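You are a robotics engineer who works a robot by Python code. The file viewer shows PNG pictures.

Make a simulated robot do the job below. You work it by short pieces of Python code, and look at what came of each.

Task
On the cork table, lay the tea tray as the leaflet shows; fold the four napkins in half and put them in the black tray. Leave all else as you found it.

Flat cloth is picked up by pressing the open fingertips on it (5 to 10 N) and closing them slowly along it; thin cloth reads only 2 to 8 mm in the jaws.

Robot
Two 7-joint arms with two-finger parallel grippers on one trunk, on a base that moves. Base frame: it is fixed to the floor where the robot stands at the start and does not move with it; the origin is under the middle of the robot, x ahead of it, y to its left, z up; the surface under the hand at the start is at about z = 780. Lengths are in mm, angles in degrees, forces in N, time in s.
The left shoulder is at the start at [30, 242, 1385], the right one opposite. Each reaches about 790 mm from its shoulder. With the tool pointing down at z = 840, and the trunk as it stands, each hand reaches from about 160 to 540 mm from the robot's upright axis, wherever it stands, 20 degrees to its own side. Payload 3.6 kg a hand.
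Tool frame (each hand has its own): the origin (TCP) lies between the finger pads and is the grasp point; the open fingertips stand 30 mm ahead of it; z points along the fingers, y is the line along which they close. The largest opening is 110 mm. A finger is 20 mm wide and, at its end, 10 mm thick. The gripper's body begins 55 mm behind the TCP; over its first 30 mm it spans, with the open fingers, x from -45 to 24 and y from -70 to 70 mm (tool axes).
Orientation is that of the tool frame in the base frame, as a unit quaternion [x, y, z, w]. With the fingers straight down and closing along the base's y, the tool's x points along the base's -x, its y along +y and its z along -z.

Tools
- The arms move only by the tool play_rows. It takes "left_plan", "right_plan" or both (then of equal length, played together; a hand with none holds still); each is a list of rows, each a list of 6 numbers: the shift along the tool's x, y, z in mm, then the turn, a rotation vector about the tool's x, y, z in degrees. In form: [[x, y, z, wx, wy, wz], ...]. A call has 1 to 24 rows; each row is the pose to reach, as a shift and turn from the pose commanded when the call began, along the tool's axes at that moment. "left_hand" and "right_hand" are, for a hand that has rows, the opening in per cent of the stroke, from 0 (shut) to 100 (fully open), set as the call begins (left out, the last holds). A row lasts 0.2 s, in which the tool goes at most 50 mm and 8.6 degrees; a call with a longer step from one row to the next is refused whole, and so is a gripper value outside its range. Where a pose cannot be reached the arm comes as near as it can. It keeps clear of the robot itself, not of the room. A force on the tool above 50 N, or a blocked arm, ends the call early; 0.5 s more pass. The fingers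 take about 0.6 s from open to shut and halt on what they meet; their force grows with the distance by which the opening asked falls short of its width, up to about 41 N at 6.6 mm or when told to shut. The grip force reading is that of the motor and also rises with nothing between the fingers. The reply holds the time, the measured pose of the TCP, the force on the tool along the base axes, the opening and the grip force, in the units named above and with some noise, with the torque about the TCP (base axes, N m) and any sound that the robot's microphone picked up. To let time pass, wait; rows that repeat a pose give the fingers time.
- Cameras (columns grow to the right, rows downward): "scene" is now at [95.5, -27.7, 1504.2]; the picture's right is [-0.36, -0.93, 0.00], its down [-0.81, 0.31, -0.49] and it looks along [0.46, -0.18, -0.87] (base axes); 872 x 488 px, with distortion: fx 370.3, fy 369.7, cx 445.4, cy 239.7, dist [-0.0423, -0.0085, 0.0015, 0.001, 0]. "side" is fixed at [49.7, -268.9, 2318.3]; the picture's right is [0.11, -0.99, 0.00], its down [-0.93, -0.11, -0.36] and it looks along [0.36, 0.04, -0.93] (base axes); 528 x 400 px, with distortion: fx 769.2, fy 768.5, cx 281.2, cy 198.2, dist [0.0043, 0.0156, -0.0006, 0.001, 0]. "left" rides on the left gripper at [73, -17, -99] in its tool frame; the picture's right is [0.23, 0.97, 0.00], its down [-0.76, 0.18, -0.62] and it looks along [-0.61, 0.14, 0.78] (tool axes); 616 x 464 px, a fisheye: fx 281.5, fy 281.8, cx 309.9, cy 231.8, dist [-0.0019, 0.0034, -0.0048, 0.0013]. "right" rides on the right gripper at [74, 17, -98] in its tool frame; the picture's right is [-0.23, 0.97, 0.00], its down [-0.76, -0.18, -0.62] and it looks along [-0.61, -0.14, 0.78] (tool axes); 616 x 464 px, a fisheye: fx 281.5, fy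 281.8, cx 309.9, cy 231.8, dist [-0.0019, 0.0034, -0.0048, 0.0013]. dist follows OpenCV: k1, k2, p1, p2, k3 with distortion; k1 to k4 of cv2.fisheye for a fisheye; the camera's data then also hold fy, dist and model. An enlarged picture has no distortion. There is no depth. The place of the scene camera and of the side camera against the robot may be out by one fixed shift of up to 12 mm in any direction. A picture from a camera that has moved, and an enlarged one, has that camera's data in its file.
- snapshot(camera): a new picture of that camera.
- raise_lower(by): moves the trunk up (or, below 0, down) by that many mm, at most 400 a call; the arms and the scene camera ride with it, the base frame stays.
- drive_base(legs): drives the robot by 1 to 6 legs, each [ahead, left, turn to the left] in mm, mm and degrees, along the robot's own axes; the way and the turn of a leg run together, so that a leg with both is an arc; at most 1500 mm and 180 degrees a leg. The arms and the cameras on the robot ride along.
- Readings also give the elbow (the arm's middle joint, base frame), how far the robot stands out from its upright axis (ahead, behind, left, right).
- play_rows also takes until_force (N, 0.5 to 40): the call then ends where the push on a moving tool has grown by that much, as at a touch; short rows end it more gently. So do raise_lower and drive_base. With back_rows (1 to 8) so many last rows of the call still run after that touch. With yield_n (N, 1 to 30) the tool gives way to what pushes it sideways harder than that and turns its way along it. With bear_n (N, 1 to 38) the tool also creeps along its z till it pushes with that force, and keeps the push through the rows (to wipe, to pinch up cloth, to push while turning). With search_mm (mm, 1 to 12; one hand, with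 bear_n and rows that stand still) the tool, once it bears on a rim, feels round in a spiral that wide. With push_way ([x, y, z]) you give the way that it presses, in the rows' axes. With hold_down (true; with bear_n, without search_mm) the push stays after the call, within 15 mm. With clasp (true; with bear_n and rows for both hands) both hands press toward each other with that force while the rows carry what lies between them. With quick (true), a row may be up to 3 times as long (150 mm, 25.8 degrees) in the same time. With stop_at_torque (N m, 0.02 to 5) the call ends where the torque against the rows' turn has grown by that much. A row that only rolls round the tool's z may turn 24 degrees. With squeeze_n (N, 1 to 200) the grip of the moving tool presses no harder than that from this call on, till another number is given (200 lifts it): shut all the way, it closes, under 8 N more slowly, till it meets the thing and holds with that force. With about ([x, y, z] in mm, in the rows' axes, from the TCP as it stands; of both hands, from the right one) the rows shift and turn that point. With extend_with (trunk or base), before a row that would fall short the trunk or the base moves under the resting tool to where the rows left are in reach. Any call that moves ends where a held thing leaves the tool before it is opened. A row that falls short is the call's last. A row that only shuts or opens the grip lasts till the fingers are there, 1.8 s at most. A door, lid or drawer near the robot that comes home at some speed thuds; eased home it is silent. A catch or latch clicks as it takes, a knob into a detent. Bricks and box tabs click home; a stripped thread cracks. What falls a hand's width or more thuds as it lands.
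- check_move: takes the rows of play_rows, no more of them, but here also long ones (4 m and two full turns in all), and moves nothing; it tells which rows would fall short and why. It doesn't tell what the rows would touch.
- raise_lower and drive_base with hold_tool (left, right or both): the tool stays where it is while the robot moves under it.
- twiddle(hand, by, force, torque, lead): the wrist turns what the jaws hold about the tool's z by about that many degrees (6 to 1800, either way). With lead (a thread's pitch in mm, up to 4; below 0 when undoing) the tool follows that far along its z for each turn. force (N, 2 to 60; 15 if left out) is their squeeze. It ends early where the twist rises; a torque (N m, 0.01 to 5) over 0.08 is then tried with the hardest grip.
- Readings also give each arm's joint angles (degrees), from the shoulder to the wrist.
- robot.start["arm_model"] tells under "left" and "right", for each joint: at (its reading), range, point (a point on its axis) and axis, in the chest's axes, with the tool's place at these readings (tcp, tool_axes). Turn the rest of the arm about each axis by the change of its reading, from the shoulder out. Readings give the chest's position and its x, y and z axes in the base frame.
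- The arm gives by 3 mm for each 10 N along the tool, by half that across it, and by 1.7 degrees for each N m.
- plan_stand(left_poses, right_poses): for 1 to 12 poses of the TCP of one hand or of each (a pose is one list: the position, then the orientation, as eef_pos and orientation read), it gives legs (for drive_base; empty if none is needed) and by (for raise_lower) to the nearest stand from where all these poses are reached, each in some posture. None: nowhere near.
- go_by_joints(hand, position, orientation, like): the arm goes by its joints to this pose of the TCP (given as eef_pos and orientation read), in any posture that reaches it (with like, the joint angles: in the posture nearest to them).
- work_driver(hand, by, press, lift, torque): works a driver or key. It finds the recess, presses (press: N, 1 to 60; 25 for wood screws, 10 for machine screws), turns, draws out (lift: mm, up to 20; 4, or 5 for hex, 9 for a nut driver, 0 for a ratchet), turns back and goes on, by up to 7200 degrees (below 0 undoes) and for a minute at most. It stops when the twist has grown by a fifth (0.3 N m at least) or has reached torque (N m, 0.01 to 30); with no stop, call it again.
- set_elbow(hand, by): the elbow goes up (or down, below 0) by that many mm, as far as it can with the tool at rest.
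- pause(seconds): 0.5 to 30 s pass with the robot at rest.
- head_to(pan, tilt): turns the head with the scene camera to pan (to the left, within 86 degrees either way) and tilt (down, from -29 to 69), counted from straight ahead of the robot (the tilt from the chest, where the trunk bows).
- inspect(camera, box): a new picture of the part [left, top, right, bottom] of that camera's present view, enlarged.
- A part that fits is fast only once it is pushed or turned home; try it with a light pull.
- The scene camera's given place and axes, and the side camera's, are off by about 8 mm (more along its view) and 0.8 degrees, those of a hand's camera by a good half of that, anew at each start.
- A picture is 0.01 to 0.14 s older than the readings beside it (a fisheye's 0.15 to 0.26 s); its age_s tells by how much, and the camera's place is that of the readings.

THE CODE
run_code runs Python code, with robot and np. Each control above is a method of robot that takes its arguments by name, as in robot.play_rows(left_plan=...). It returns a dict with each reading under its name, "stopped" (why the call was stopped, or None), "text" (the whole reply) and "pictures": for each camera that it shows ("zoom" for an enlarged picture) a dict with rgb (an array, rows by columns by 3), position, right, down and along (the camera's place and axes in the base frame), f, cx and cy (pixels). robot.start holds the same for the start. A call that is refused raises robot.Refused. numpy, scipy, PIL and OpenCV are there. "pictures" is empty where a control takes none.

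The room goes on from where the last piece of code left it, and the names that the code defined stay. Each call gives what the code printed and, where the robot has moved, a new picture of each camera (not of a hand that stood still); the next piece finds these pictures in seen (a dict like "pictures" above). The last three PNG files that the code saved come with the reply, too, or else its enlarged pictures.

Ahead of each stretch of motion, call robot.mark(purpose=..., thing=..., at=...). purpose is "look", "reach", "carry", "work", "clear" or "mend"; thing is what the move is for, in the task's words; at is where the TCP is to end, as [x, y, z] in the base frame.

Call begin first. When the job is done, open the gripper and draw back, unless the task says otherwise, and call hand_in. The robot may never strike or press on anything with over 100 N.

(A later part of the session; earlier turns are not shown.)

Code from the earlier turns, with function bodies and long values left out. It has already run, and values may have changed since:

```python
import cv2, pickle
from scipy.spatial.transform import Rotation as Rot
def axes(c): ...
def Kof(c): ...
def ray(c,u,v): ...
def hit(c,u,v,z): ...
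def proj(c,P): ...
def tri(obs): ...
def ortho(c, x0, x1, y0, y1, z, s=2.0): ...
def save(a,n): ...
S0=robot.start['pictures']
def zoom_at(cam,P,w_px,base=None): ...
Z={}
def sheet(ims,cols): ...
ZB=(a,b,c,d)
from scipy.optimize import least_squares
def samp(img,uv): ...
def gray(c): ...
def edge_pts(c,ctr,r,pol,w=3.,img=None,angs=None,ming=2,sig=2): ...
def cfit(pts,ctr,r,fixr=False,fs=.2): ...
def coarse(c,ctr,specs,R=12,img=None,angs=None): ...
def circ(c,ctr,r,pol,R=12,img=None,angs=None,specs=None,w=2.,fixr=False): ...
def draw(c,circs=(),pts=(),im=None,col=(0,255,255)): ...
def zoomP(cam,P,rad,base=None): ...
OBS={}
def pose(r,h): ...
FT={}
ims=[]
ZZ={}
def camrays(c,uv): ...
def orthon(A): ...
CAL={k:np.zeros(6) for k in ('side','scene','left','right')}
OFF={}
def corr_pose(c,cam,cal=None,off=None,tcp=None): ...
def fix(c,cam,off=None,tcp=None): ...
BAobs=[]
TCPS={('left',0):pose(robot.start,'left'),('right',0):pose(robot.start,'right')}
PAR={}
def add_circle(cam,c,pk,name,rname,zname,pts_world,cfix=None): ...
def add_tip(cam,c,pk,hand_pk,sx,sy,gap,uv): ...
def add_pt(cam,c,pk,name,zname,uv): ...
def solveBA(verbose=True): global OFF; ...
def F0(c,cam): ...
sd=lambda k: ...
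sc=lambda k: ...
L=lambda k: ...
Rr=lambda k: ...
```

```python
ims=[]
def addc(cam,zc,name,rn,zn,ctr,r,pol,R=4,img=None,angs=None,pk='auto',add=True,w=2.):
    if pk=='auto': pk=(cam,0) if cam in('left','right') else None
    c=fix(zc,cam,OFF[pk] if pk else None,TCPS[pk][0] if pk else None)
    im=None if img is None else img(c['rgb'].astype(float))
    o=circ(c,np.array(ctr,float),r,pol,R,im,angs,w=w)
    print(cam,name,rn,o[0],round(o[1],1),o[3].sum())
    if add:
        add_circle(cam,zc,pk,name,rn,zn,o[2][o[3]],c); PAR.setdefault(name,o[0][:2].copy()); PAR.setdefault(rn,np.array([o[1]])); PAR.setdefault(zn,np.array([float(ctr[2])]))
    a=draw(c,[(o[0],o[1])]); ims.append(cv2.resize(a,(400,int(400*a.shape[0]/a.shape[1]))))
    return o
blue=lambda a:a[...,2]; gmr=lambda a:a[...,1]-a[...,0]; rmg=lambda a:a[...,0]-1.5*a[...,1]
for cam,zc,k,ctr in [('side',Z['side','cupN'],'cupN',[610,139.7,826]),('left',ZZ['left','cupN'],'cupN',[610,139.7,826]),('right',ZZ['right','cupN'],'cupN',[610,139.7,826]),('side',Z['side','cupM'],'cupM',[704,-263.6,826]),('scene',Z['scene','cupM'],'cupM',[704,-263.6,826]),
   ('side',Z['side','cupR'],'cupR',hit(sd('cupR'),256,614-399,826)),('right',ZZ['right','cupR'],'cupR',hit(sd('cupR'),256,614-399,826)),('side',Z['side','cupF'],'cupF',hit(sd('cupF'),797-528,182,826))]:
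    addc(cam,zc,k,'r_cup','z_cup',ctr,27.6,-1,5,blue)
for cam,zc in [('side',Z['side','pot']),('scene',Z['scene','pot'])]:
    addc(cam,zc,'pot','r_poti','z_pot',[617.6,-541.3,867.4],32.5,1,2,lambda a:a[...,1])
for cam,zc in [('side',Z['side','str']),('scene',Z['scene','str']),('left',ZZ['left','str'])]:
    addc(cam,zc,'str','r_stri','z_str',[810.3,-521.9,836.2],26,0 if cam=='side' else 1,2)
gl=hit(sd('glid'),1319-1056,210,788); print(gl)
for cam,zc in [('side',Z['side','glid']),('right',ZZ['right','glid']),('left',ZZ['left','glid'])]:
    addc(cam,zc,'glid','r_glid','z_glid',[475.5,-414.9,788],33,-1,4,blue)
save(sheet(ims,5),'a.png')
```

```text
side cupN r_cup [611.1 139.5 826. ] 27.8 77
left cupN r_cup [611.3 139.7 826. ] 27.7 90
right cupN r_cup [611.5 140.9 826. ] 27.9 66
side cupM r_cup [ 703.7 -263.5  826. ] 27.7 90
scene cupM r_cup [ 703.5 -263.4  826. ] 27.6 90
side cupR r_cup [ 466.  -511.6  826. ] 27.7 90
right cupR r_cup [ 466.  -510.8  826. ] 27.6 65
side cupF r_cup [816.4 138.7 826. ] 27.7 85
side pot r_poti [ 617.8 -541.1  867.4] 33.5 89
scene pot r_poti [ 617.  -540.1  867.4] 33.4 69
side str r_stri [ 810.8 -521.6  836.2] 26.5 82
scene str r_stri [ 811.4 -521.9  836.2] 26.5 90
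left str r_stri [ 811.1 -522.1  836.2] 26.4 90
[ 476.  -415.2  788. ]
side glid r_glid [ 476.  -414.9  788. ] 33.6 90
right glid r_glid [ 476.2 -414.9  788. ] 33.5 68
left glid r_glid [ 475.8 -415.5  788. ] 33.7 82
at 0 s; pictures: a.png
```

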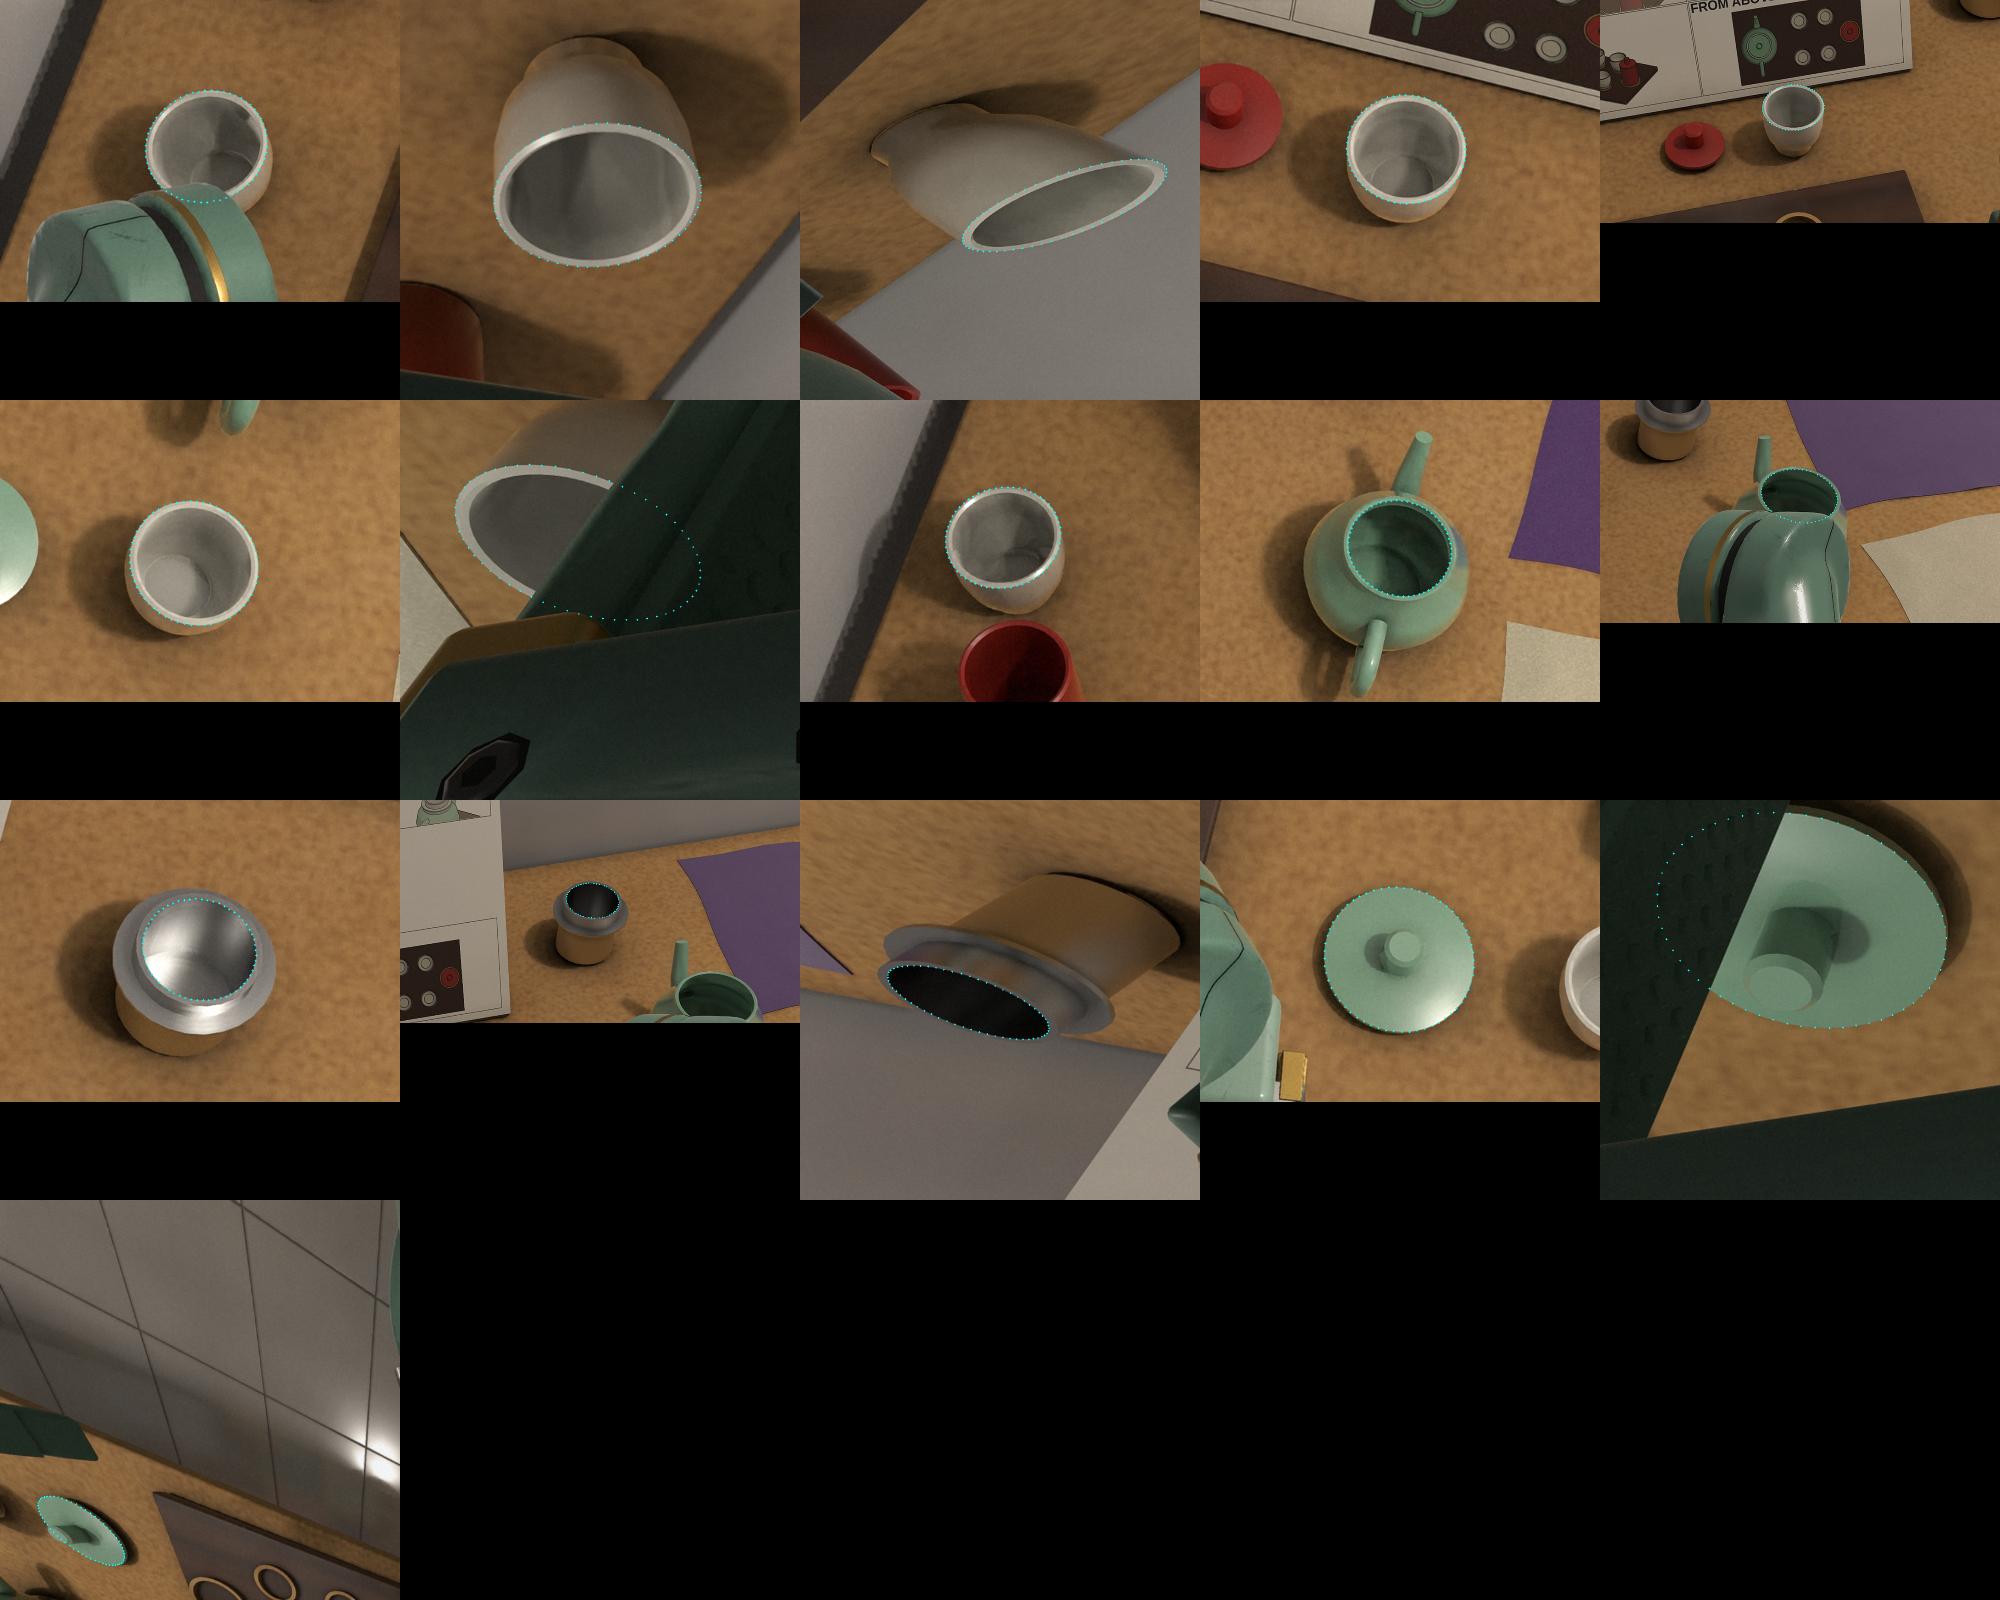

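```python
solveBA()
def profile(c,xy,z0,z1,rmax,s=5):
    d=np.array(xy)-c['position'][:2]; d/=np.linalg.norm(d); n=np.array([d[1],-d[0]])
    rs=np.arange(-rmax,rmax,1/s); zs=np.arange(z1,z0,-1/s); Rg,Zg=np.meshgrid(rs,zs)
    P=np.stack([xy[0]+Rg*n[0],xy[1]+Rg*n[1],Zg],-1); uv=proj(c,P.reshape(-1,3)).astype(np.float32).reshape(Rg.shape+(2,))
    im=cv2.remap(np.ascontiguousarray(c['rgb']),uv[...,0],uv[...,1],cv2.INTER_CUBIC)
    for z in range(int(z0//10*10+10),int(z1),10):
        y=int((z1-z)*s); cv2.putText(im,str(z),(0,y),0,.4,(255,255,0))
        for r in range(-int(rmax//10*10),int(rmax)+1,10): cv2.circle(im,(int((r+rmax)*s),y),1,(0,255,255) if r else (255,0,255),-1)
    return im
save(sheet([profile(L('str'),PAR['str'],760,860,55),profile(Rr('cupN'),PAR['cupN'],760,860,55),profile(Rr('glid'),PAR['glid'],745,845,55),profile(L('pot'),PAR['pot'],760,900,70,4),profile(sd('pot'),PAR['pot'],700,940,70,3),profile(sc('cupM'),[729,-175.3],760,860,55)],3),'a.png')
c=sd('caddy'); 
for z in (850,860,870): print(z,circ(c,hit(c,256,173,z),25.5,-1,3,rmg(c['rgb'].astype(float)),angs=range(-80,120,4))[:2])
print('caddy foot',hit(c,287,321,779))
```

```text
side [-9.43 14.    8.75  0.23 -0.18 -0.14]
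scene [-1.69  1.96  8.01 -0.14  0.01  0.58]
left [ 0.18 -2.8   9.99 -0.45  0.35 -0.56]
right [-4.25  3.98  8.15 -0.49 -0.2  -0.56]
('left', 0) [ 0.3  -1.75  0.46  0.29 -0.22  0.22]
('right', 0) [ 0.45  0.83  0.89  0.   -0.1  -0.05]
{'r_Po': [40.0], 'ringP': [566.4, -7.4], 'r_Pi': [35.9], 'r_Co': [32.1], 'ringC': [524.3, -286.7], 'r_Ci': [28.1], 'r_So': [23.2], 'ringFL': [601.0, -143.0], 'r_Si': [19.2], 'ringFR': [589.0, -223.3], 'ringNL': [493.2, -126.8], 'ringNR': [481.2, -207.1], 'z_ring': [800.2], 'fw': [9.7], 'cupN': [611.6, 139.7], 'r_cup': [27.7], 'z_cup': [825.8], 'cupM': [704.5, -263.8], 'cupR': [466.6, -512.2], 'cupF': [817.2, 138.9], 'pot': [619.1, -542.0], 'r_poti': [33.5], 'z_pot': [865.9], 'str': [811.8, -522.2], 'r_stri': [26.5], 'z_str': [836.8], 'glid': [476.4, -415.5], 'r_glid': [33.7], 'z_glid': [788.2]}
[]
850 (array([735.5, 113.9, 850. ]), np.float64(26.702297283322686))
860 (array([730.7, 111.3, 860. ]), np.float64(26.524181112928712))
870 (array([725.9, 108.7, 870. ]), np.float64(26.338323655830344))
caddy foot [710.9 109.1 779. ]
at 0 s; pictures: a.png
```

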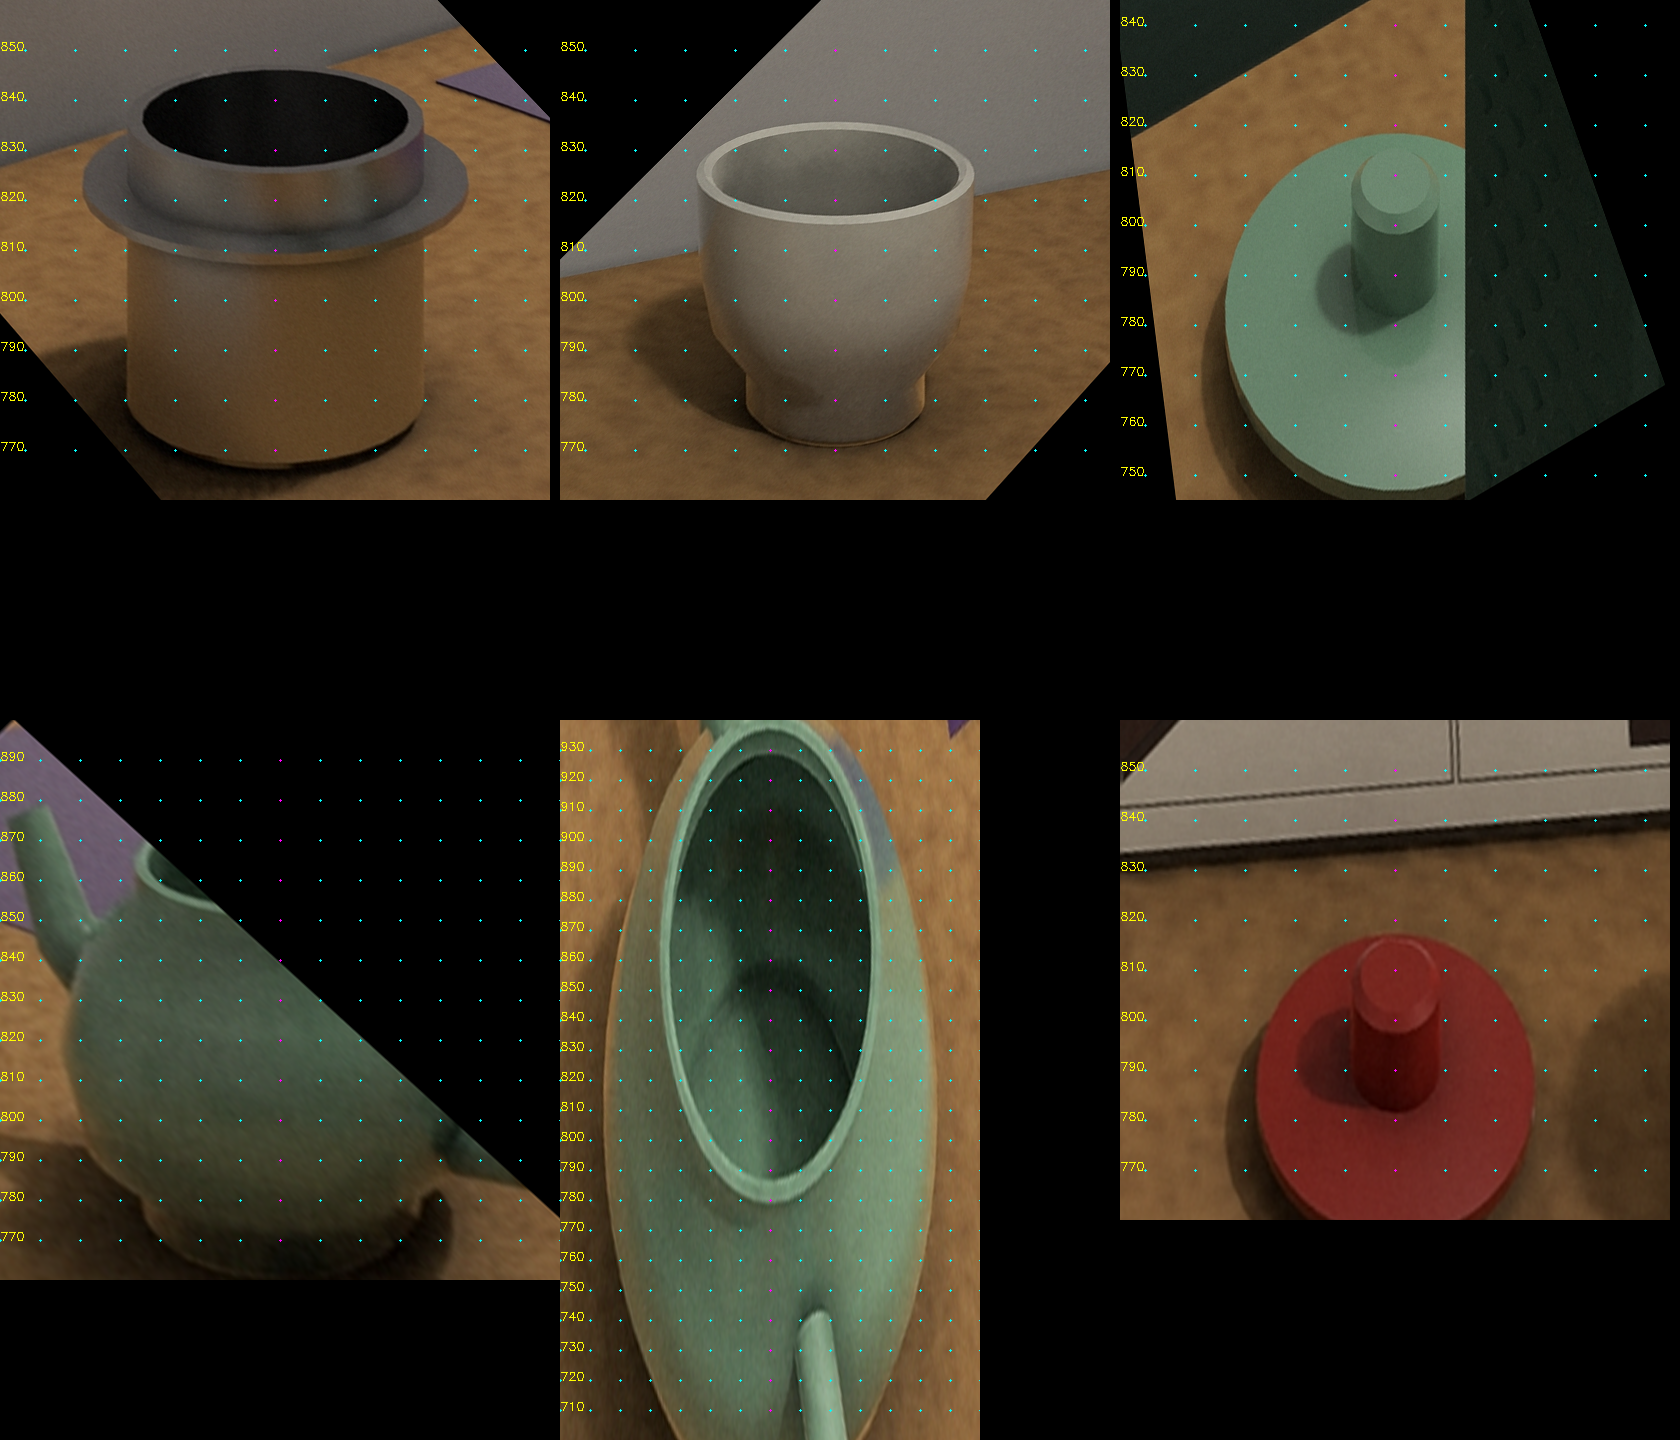

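```python
TH=np.radians(-8.5); U=np.array([np.cos(TH),np.sin(TH),0]); V=np.array([-np.sin(TH),np.cos(TH),0]); UP=np.array([0,0,1.])
def tuv(p): return np.array([p[0]*U[0]+p[1]*U[1],p[0]*V[0]+p[1]*V[1]]+list(p[2:]))
def W(u,v,z): return u*U+v*V+z*UP
def Rdown(yaw=0,pitch=0,roll=0):
    # yaw from the table's ahead; pitch>0 fingers lean ahead (away from the camera side); roll>0 fingers lean to the tool's left
    return Rot.from_euler('z',yaw-8.5,degrees=True)*Rot.from_euler('y',-pitch,degrees=True)*Rot.from_euler('x',roll,degrees=True)*Rot.from_quat([0,1,0,0])
def PZ(p,R): return [float(a) for a in p]+[float(a) for a in R.as_quat()]
P3=lambda k,z:np.r_[PAR[k],z]
PAR['caddy']=np.array([734.,113]); 
s0=F0(S0['side'],'side'); c0=F0(S0['scene'],'scene')
for n,c,uv in [('tbl FL',s0,(66,246)),('tbl BL',s0,(155,15)),('front',s0,(500,365)),('leaf L',s0,(206,112)),('leaf R',s0,(388,157)),('tbl BR',c0,(767,41)),('front R',c0,(865,180))]: print(n,tuv(hit(c,*uv,778.5)))
print('leaf top',tuv(tri([(s0,421,35),(c0,482,1)])[0]))
rp=[PZ(P3('pot',892),Rdown()),PZ(P3('pot',980),Rdown()),PZ(P3('ringP',905),Rdown()),PZ(P3('str',856),Rdown()),PZ(P3('ringP',1010),Rdown(30)),PZ(P3('glid',822),Rdown())]
lp=[PZ(P3('caddy',860),Rdown()),PZ(P3('ringC',880),Rdown(-30)),PZ(P3('cupF',835),Rdown()),PZ(P3('cupN',835),Rdown())]
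for nm,kw in [('all',dict(left_poses=lp,right_poses=rp)),('r',dict(right_poses=rp)),('str',dict(right_poses=rp[3:4])),('nostr',dict(left_poses=lp,right_poses=rp[:3]+rp[4:]))]:
    r=robot.plan_stand(**kw); print(nm,r['text'] if r else r)
```

```text
tbl FL [429.5 311.8 778.5]
tbl BL [1018.3  315.4  778.5]
front [ 423.8 -598.7  778.5]
leaf L [805.4 123.6 778.5]
leaf R [ 804.  -291.1  778.5]
tbl BR [ 1011.7 -1361.1   778.5]
front R [  418.7 -1233.3   778.5]
leaf top [ 948.7 -291.1 1037.4]
all legs: None
by: None
r legs: [[225.0, -75.0, 0.0], [0.0, 0.0, 30.0]]
by: -200.0
str legs: [[300.0, -150.0, 0.0]]
by: -200.0
nostr legs: [[150.0, -75.0, 0.0], [0.0, 0.0, -15.0]]
by: -400.0
at 0 s; pictures: scene, side
```

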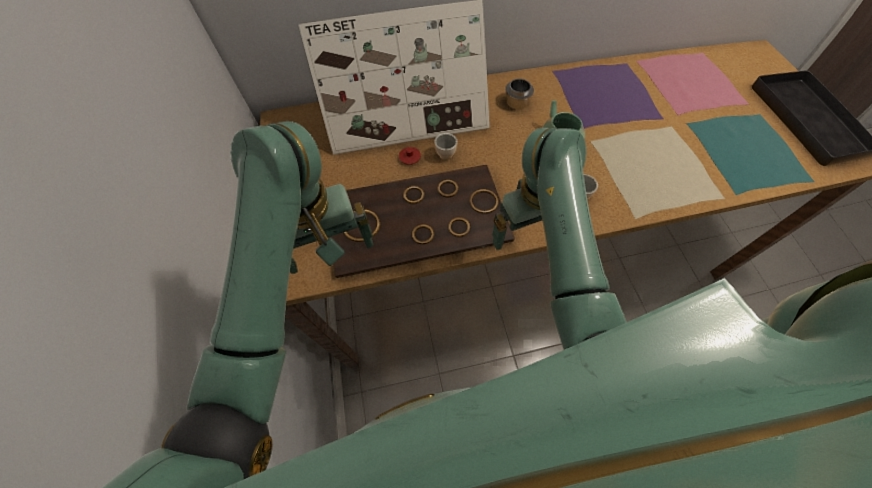

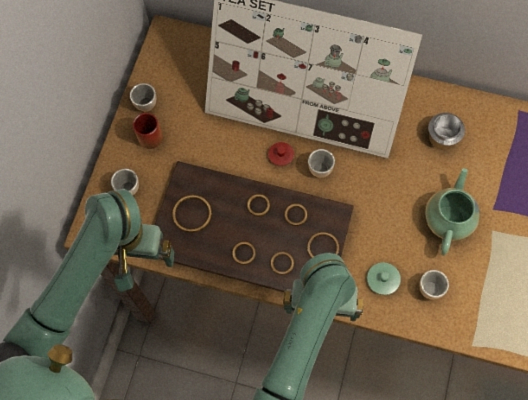

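```python
cR=F0(ZB[2],'right')
def hity(c,u,v,y):
    d=ray(c,u,v); o=c['position']; return o+d*(y-o[1])/d[1]
for uv in [(488,198),(492,170),(550,88),(600,24)]: print(hity(cR,*uv,0.3))
e=robot.inspect(camera='right',box=[380,0,616,100])['pictures']['zoom']; save(e['rgb'],'a.png'); eR=F0(e,'right')
e=robot.inspect(camera='right',box=[0,0,616,464])['pictures']['zoom']; save(e['rgb'],'b.png'); eR2=F0(e,'right')
AM=robot.start['arm_model']
def fk(h,q):
    m=AM[h]; Rm=np.eye(3); t=np.zeros(3); pts=[]
    for i in range(7):
        a=np.array(m['axis'][i]); p=np.array(m['point'][i]); pts.append(Rm@p+t)
        Q=Rot.from_rotvec(a/np.linalg.norm(a)*np.radians(q[i]-m['at'][i])).as_matrix()
        t=t+Rm@(p-Q@p); Rm=Rm@Q
    return Rm@np.array(m['tcp'])+t, Rm@np.array(m['tool_axes']).T, np.array(pts)
def ik(h,p,R,chest,Cax,q0):
    pc=Cax@(np.array(p)-chest); Rc=Cax@R.as_matrix(); lo,hi=np.array(AM[h]['range']).T
    def f(q):
        a,b,_=fk(h,q); return np.r_[a-pc,Rot.from_matrix(Rc.T@b).as_rotvec()*300,(q-q0)*.01]
    s=least_squares(f,np.clip(q0,lo+2.1,hi-2.1),bounds=(lo+2,hi-2)); e=f(s.x)
    return s.x,np.linalg.norm(e[:6]),fk(h,s.x)[2]@Cax+chest
print(fk('left',AM['left']['at'])[1])
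m=AM['left']; P=np.array(m['point']); print(np.linalg.norm(P[3]-P[1]),np.linalg.norm(P[5]-P[3]),np.linalg.norm(P[5]-m['tcp']))
```

```text
[199.1   0.3 255. ]
[180.8   0.3 260.8]
[164.4   0.3 373.8]
[158.2   0.3 440.6]
[[-1.  0.  0.]
 [ 0.  1. -0.]
 [-0. -0. -1.]]
313.3437250049855 289.43660791268263 189.93627878843998
at 0 s; pictures: a.png, b.png
```

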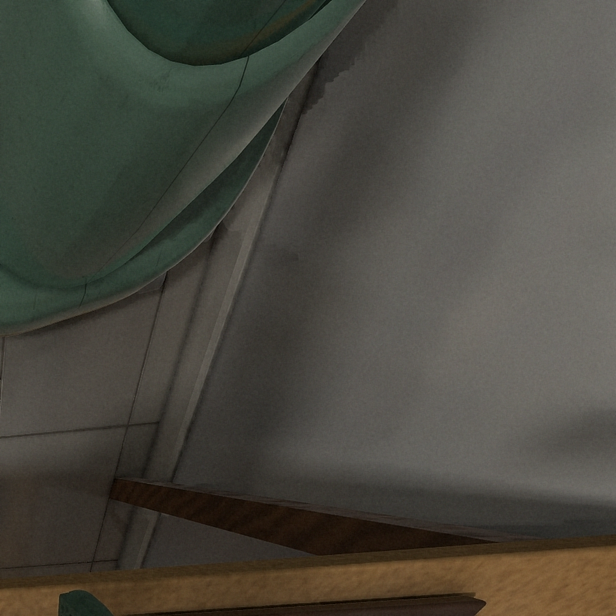

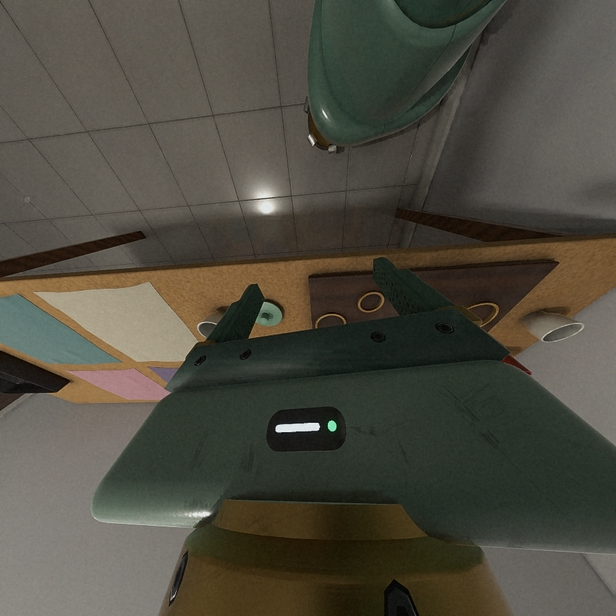

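```python
ST=dict(robot.start)
def rel(p0,R0,p,R): return [float(a) for a in np.r_[R0.inv().apply(np.array(p)-p0),np.degrees((R0.inv()*R).as_rotvec())]]
def virt(p,R,stand):
    u,v,hd,dz=stand; b=W(u,v,0); Q=Rot.from_euler('z',hd-8.5,degrees=True)
    x,y,h=ST['robot x, y, heading']; Qn=Rot.from_euler('z',h,degrees=True)
    dzn=ST['chest position'][2]-1385.2
    return Qn.apply(Q.inv().apply(np.array(p)-b))+[x,y,dzn-dz], Qn*Q.inv()*R
def chk(h,poses,stand=None):
    p0,R0=pose(ST,h); rows=[rel(p0,R0,*(virt(p,R,stand) if stand else (p,R))) for p,R in poses]
    return robot.check_move(**{h+'_plan':rows})
for stand in [(240,-100,15,-200),(240,-80,10,-200),(240,-60,0,-200)]:
    print(stand)
    for nm,ps in [('pot',[(P3('pot',980),Rdown()),(P3('pot',892),Rdown()),(P3('pot',980),Rdown()),(P3('ringP',980),Rdown()),(P3('ringP',905),Rdown())]),
              ('str',[(P3('str',950),Rdown(0,15)),(P3('str',856),Rdown(0,15)),(P3('str',950),Rdown(0,15)),(P3('ringP',1010),Rdown(30,15)),(P3('ringP',915),Rdown(30,15))])]:
        print(' ',nm,chk('right',ps,stand)['text'])
```

```text
(240, -100, 15, -200)
  pot right hand would fall short: row 1, 3, 4, 5 (row 1: joint 5, 6 at its end (1 is at the shoulder); short by 56.0 mm and 3.0 degrees; the last pose is in reach with the trunk moved by -100.0 mm; with extend_with the robot looks for a place from which the rows are in reach)
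  str right hand would fall short: row 4, 5 (row 4: the arm would meet the other arm; short by 175.0 mm and 10.0 degrees; the last pose is in reach with the trunk moved by -150.0 mm; with extend_with the robot looks for a place from which the rows are in reach)
(240, -80, 10, -200)
  pot right hand would fall short: row 1, 3, 4, 5 (row 1: joint 5, 6 at its end (1 is at the shoulder); short by 46.0 mm and 2.0 degrees; the last pose is in reach with the trunk moved by -100.0 mm; with extend_with the robot looks for a place from which the rows are in reach)
  str right hand would fall short: row 4, 5 (row 4: the arm would meet the other arm; short by 191.0 mm and 11.0 degrees; the last pose is in reach with the trunk moved by -150.0 mm; with extend_with the robot looks for a place from which the rows are in reach)
(240, -60, 0, -200)
  pot right hand would fall short: row 1, 3, 4, 5 (row 1: joint 5, 6 at its end (1 is at the shoulder); short by 13.0 mm and 0.0 degrees; the last pose is in reach with the trunk moved by -150.0 mm; with extend_with the robot looks for a place from which the rows are in reach)
  str right hand would fall short: row 4, 5 (row 4: the arm would meet the other arm; short by 245.0 mm and 13.0 degrees; the last pose is in reach with the trunk moved by -150.0 mm; with extend_with the robot looks for a place from which the rows are in reach)
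at 0 s; pictures: scene, side
```

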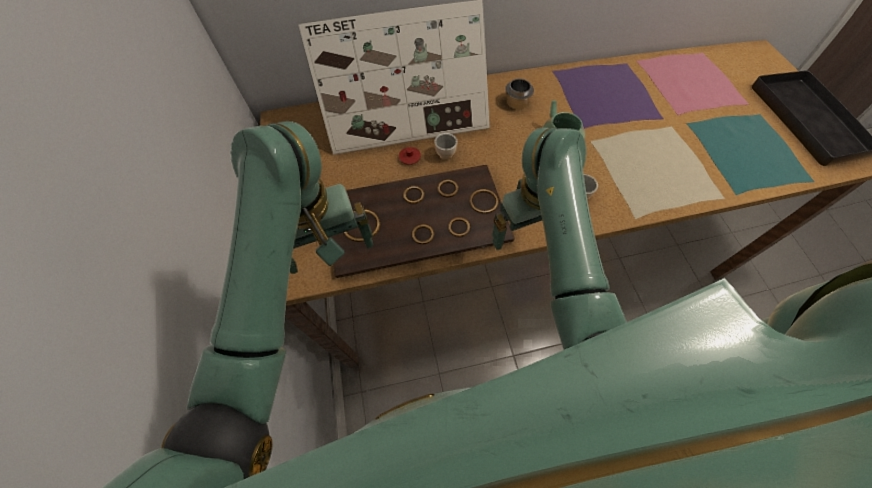

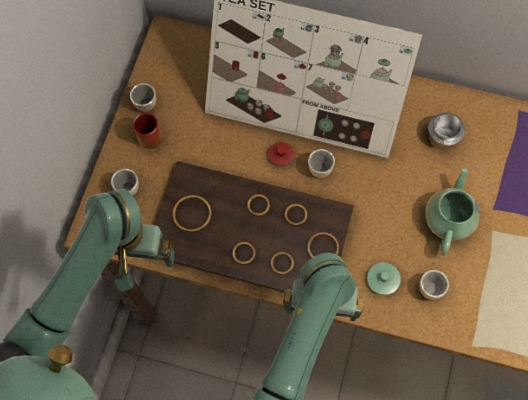

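```python
def chk2(h,poses,stand,other):
    o='left' if h=='right' else 'right'
    p0,R0=pose(ST,h); rows=[rel(p0,R0,*virt(p,R,stand)) for p,R in poses]
    p1,R1=pose(ST,o); rows2=[rel(p1,R1,*other)]*len(rows)
    return robot.check_move(**{h+'_plan':rows,o+'_plan':rows2})
oth=(np.array([330,330,1010.]),Rdown(8.5))
for stand in [(240,-100,15,-100),(240,-80,10,-100),(240,-80,0,-100),(240,-120,20,-100)]:
    print(stand)
    for nm,ps in [('pot',[(P3('pot',950),Rdown()),(P3('pot',892),Rdown()),(P3('pot',950),Rdown()),(P3('ringP',950),Rdown()),(P3('ringP',905),Rdown())]),
              ('str',[(P3('str',930),Rdown(0,20)),(P3('str',856),Rdown(0,20)),(P3('str',930),Rdown(0,20)),(P3('ringP',980),Rdown(30,20)),(P3('ringP',915),Rdown(30,20))])]:
        print(' ',nm,chk2('right',ps,stand,oth)['text'])
```

```text
(240, -100, 15, -100)
  pot right hand would fall short: row 4, 5 (row 4: joint 6, 7 at its end (1 is at the shoulder); short by 228.0 mm and 0.0 degrees; the last pose is in reach with the trunk moved by -150.0 mm; with extend_with the robot looks for a place from which the rows are in reach)
  str right hand would fall short: row 5 (row 5: the arm would meet the robot's body; short by 53.0 mm and 0.0 degrees; the last pose is in reach with the trunk moved by 150.0 mm; with extend_with the robot looks for a place from which the rows are in reach)
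(240, -80, 10, -100)
  pot right hand would fall short: row 4, 5 (row 4: joint 6, 7 at its end (1 is at the shoulder); short by 171.0 mm and 0.0 degrees; the last pose is in reach with the trunk moved by -150.0 mm; with extend_with the robot looks for a place from which the rows are in reach)
  str right hand would fall short: row 4, 5 (row 4: the arm would meet the robot's body; short by 12.0 mm and 1.0 degrees; the last pose is in reach with the trunk moved by 150.0 mm; with extend_with the robot looks for a place from which the rows are in reach)
(240, -80, 0, -100)
  pot right hand would fall short: row 4, 5 (row 4: the arm would meet the robot's body; short by 85.0 mm and 0.0 degrees; the last pose is in reach with the trunk moved by -200.0 mm; with extend_with the robot looks for a place from which the rows are in reach)
  str right hand would fall short: row 4, 5 (row 4: the arm would meet the robot's body; short by 46.0 mm and 2.0 degrees; the last pose is in reach with the trunk moved by 150.0 mm; with extend_with the robot looks for a place from which the rows are in reach)
(240, -120, 20, -100)
  pot right hand would fall short: row 4, 5 (row 4: joint 6, 7 at its end (1 is at the shoulder); short by 264.0 mm and 0.0 degrees; the last pose is in reach with the trunk moved by -200.0 mm; with extend_with the robot looks for a place from which the rows are in reach)
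  str right hand would fall short: row 5 (row 5: the arm would meet the robot's body; short by 54.0 mm and 0.0 degrees; the last pose is in reach with the trunk moved by 150.0 mm; with extend_with the robot looks for a place from which the rows are in reach)
at 0 s; pictures: scene, side
```

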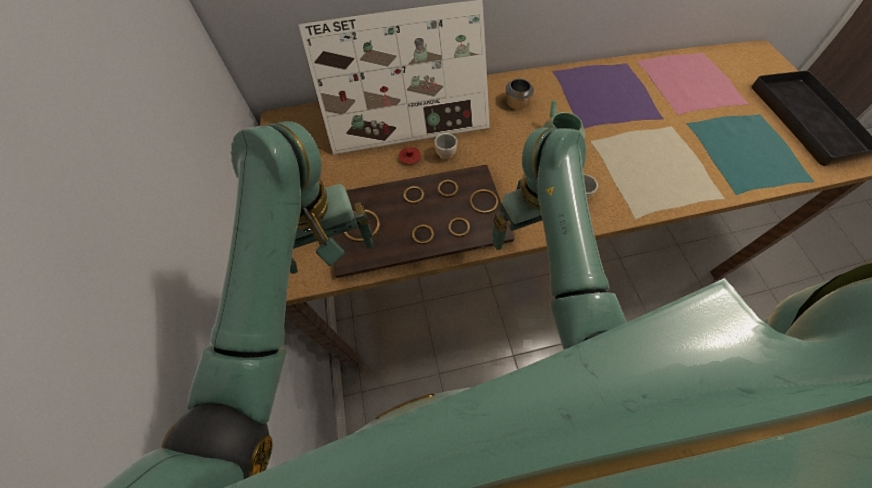

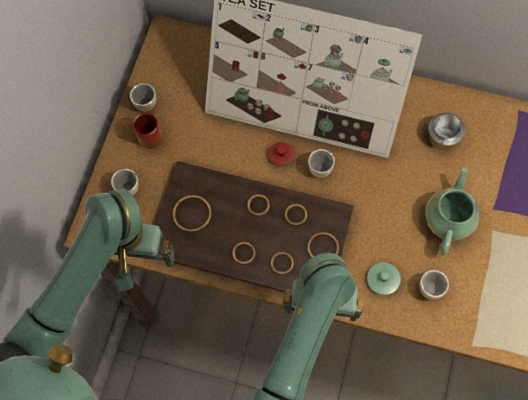

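```python
for stand in [(235,-140,25,0),(235,-140,25,-100),(225,-130,20,0),(225,-130,30,0)]:
    print(stand); hd=stand[2]
    oth=(np.array([320,240,1010.]),Rdown(8.5-hd))
    for nm,ps in [('pot',[(P3('pot',950),Rdown(40)),(P3('pot',892),Rdown(40)),(P3('pot',950),Rdown(40)),(P3('ringP',950),Rdown(40)),(P3('ringP',905),Rdown(40))]),
              ('str',[(P3('str',930),Rdown(0,20)),(P3('str',856),Rdown(0,20)),(P3('str',930),Rdown(0,20)),(P3('ringP',980),Rdown(45,20)),(P3('ringP',915),Rdown(45,20))]),
              ('lid',[(P3('glid',900),Rdown(0)),(P3('glid',822),Rdown(0)),(P3('glid',900),Rdown(0)),(P3('ringP',980),Rdown(45)),(P3('ringP',935),Rdown(45))])]:
        print(' ',nm,chk2('right',ps,stand,oth)['text'])
# skirting / wall foot
cL=F0(ZB[1],'left')
for uv in [(1203-616,30),(1100-616,258),(975-616,515)]: print([tuv(hit(cL,*uv,z)) for z in (0,80)])
z=zoom_at('side',W(800,320,780),130,S0['side']); z=fix(z,'side')
save(draw(z,pts=[W(u,v,778.5) for u in (700,750,800,850,900) for v in (313,333,353)]),'a.png')
save(draw(cL,pts=[W(u,v,0) for u in (200,300,400) for v in (313,333,353)]+[W(u,v,80) for u in (250,350) for v in (313,333,353)]),'b.png')
```

```text
(235, -140, 25, 0)
  pot right hand would fall short: row 4, 5 (row 4: the arm would meet the robot's body; short by 108.0 mm and 0.0 degrees; the last pose is in reach with the trunk moved by -300.0 mm; with extend_with the robot looks for a place from which the rows are in reach)
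  str right hand would fall short: row 4, 5 (row 4: the arm would meet the robot's body; short by 12.0 mm and 1.0 degrees; the last pose is in reach with the trunk moved by 50.0 mm; with extend_with the robot looks for a place from which the rows are in reach)
  lid right hand would fall short: row 4 (row 4: the arm would meet the robot's body; short by 12.0 mm and 1.0 degrees; the last pose is in reach with the trunk moved by -250.0 mm; with extend_with the robot looks for a place from which the rows are in reach)
(235, -140, 25, -100)
  pot right hand would fall short: row 5 (row 5: the arm would meet the robot's body; short by 22.0 mm and 0.0 degrees; the last pose is in reach with the trunk moved by -200.0 mm; with extend_with the robot looks for a place from which the rows are in reach)
  str every row is in reach
  lid every row is in reach
(225, -130, 20, 0)
  pot right hand would fall short: row 4, 5 (row 4: the arm would meet the robot's body; short by 134.0 mm and 0.0 degrees; the last pose is in reach with the trunk moved by -300.0 mm; with extend_with the robot looks for a place from which the rows are in reach)
  str right hand would fall short: row 4, 5 (row 4: the arm would meet the robot's body; short by 7.0 mm and 1.0 degrees; the last pose is in reach with the trunk moved by 50.0 mm; with extend_with the robot looks for a place from which the rows are in reach)
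  lid right hand would fall short: row 4, 5 (row 4: the arm would meet the robot's body; short by 46.0 mm and 5.0 degrees; the last pose is in reach with the trunk moved by -300.0 mm; with extend_with the robot looks for a place from which the rows are in reach)
(225, -130, 30, 0)
  pot right hand would fall short: row 4, 5 (row 4: the arm would meet the robot's body; short by 85.0 mm and 0.0 degrees; the last pose is in reach with the trunk moved by -300.0 mm; with extend_with the robot looks for a place from which the rows are in reach)
  str right hand would fall short: row 5 (row 5: the arm would meet the robot's body; short by 38.0 mm and 0.0 degrees; the last pose is in reach with the trunk moved by 50.0 mm; with extend_with the robot looks for a place from which the rows are in reach)
  lid every row is in reach
[array([-206.9,  366.4,    0. ]), array([-168. ,  345.4,   80. ])]
[array([ 19.8, 381.7,   0. ]), array([ 42.2, 359.6,  80. ])]
[array([438.3, 391.1,   0. ]), array([430.4, 368.4,  80. ])]
at 0 s; pictures: scene, side, a.png, b.png
```

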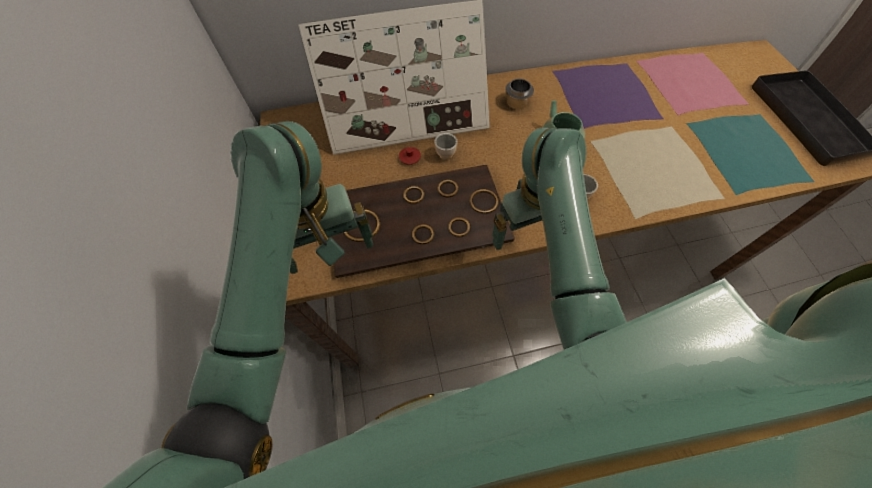

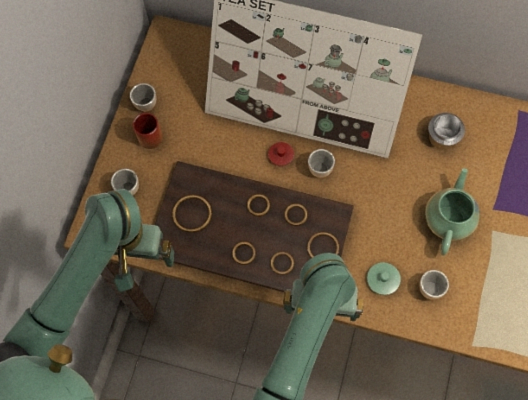

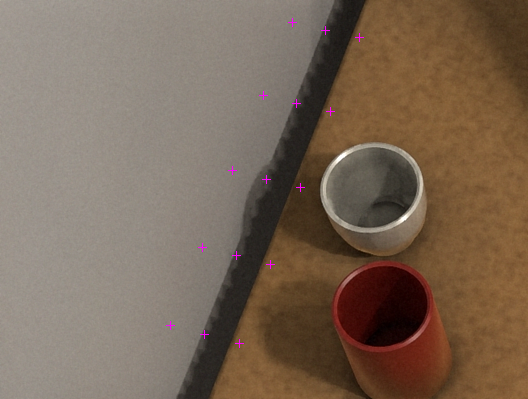

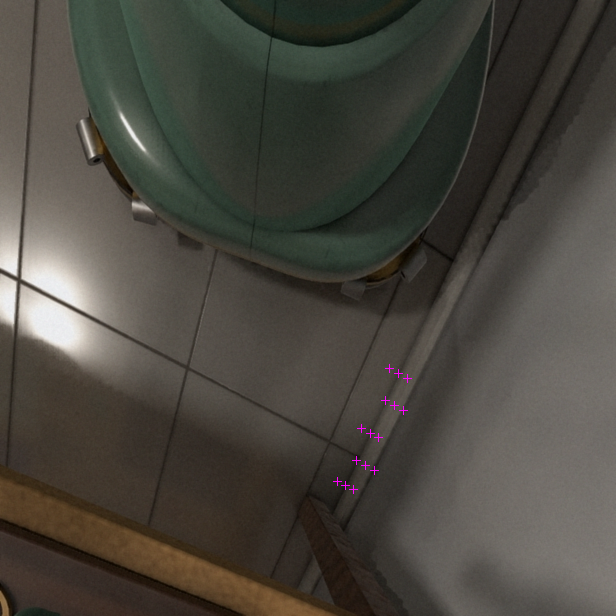

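```python
def seqs(yw=40):
    return [('pot',[(P3('pot',950),Rdown(yw)),(P3('pot',890),Rdown(yw)),(P3('pot',950),Rdown(yw)),(P3('ringP',950),Rdown(yw)),(P3('ringP',903),Rdown(yw))]),
              ('str',[(P3('str',930),Rdown(0,15)),(P3('str',854),Rdown(0,15)),(P3('str',930),Rdown(0,15)),(P3('ringP',990),Rdown(45,15)),(P3('ringP',910),Rdown(45,15))]),
              ('lid',[(P3('glid',900),Rdown(0)),(P3('glid',822),Rdown(0)),(P3('glid',900),Rdown(0)),(P3('ringP',980),Rdown(45)),(P3('ringP',930),Rdown(45))])]
import time
t0=time.time()
for stand in [(235,-90,25,-100),(235,-90,25,-130),(220,-90,25,-130),(220,-70,20,-130),(235,-60,25,-100),(235,-110,30,-130)]:
    oth=virt(W(370,220,980),Rdown(25),stand)
    print(stand,[ (nm,chk2('right',ps,stand,oth)['text'][:130]) for nm,ps in seqs()],round(time.time()-t0))
```

```text
(235, -90, 25, -100) [('pot', 'every row is in reach'), ('str', 'every row is in reach'), ('lid', 'every row is in reach')] 0
(235, -90, 25, -130) [('pot', 'left hand would fall short: row 1, 2, 3, 4, 5 (row 1: joint 4, 5, 6, 7 at its end (1 is at the shoulder); short by 7.0 mm and 0.0 '), ('str', 'left hand would fall short: row 1, 2, 3, 4, 5 (row 1: joint 4, 5, 6, 7 at its end (1 is at the shoulder); short by 6.0 mm and 0.0 '), ('lid', 'left hand would fall short: row 1, 2, 3, 4, 5 (row 1: joint 4, 5, 6, 7 at its end (1 is at the shoulder); short by 7.0 mm and 0.0 ')] 1
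(220, -90, 25, -130) [('pot', 'every row is in reach'), ('str', 'every row is in reach'), ('lid', 'every row is in reach')] 2
(220, -70, 20, -130) [('pot', 'left hand would fall short: row 1, 2, 3, 4, 5 (row 1: joint 6, 7 at its end (1 is at the shoulder); short by 108.0 mm and 3.0 degr'), ('str', 'left hand would fall short: row 1, 2, 3, 4, 5 (row 1: joint 6, 7 at its end (1 is at the shoulder); short by 107.0 mm and 2.0 degr'), ('lid', 'left hand would fall short: row 1, 2, 3, 4, 5 (row 1: joint 6, 7 at its end (1 is at the shoulder); short by 108.0 mm and 3.0 degr')] 2
(235, -60, 25, -100) [('pot', 'every row is in reach'), ('str', 'every row is in reach'), ('lid', 'every row is in reach')] 2
(235, -110, 30, -130) [('pot', 'every row is in reach'), ('str', 'every row is in reach'), ('lid', 'right hand would fall short: row 1, 3, 4 (row 1: joint 4, 6 at its end (1 is at the shoulder); short by 23.0 mm and 3.0 degrees; t')] 3
at 0 s; pictures: scene, side
```

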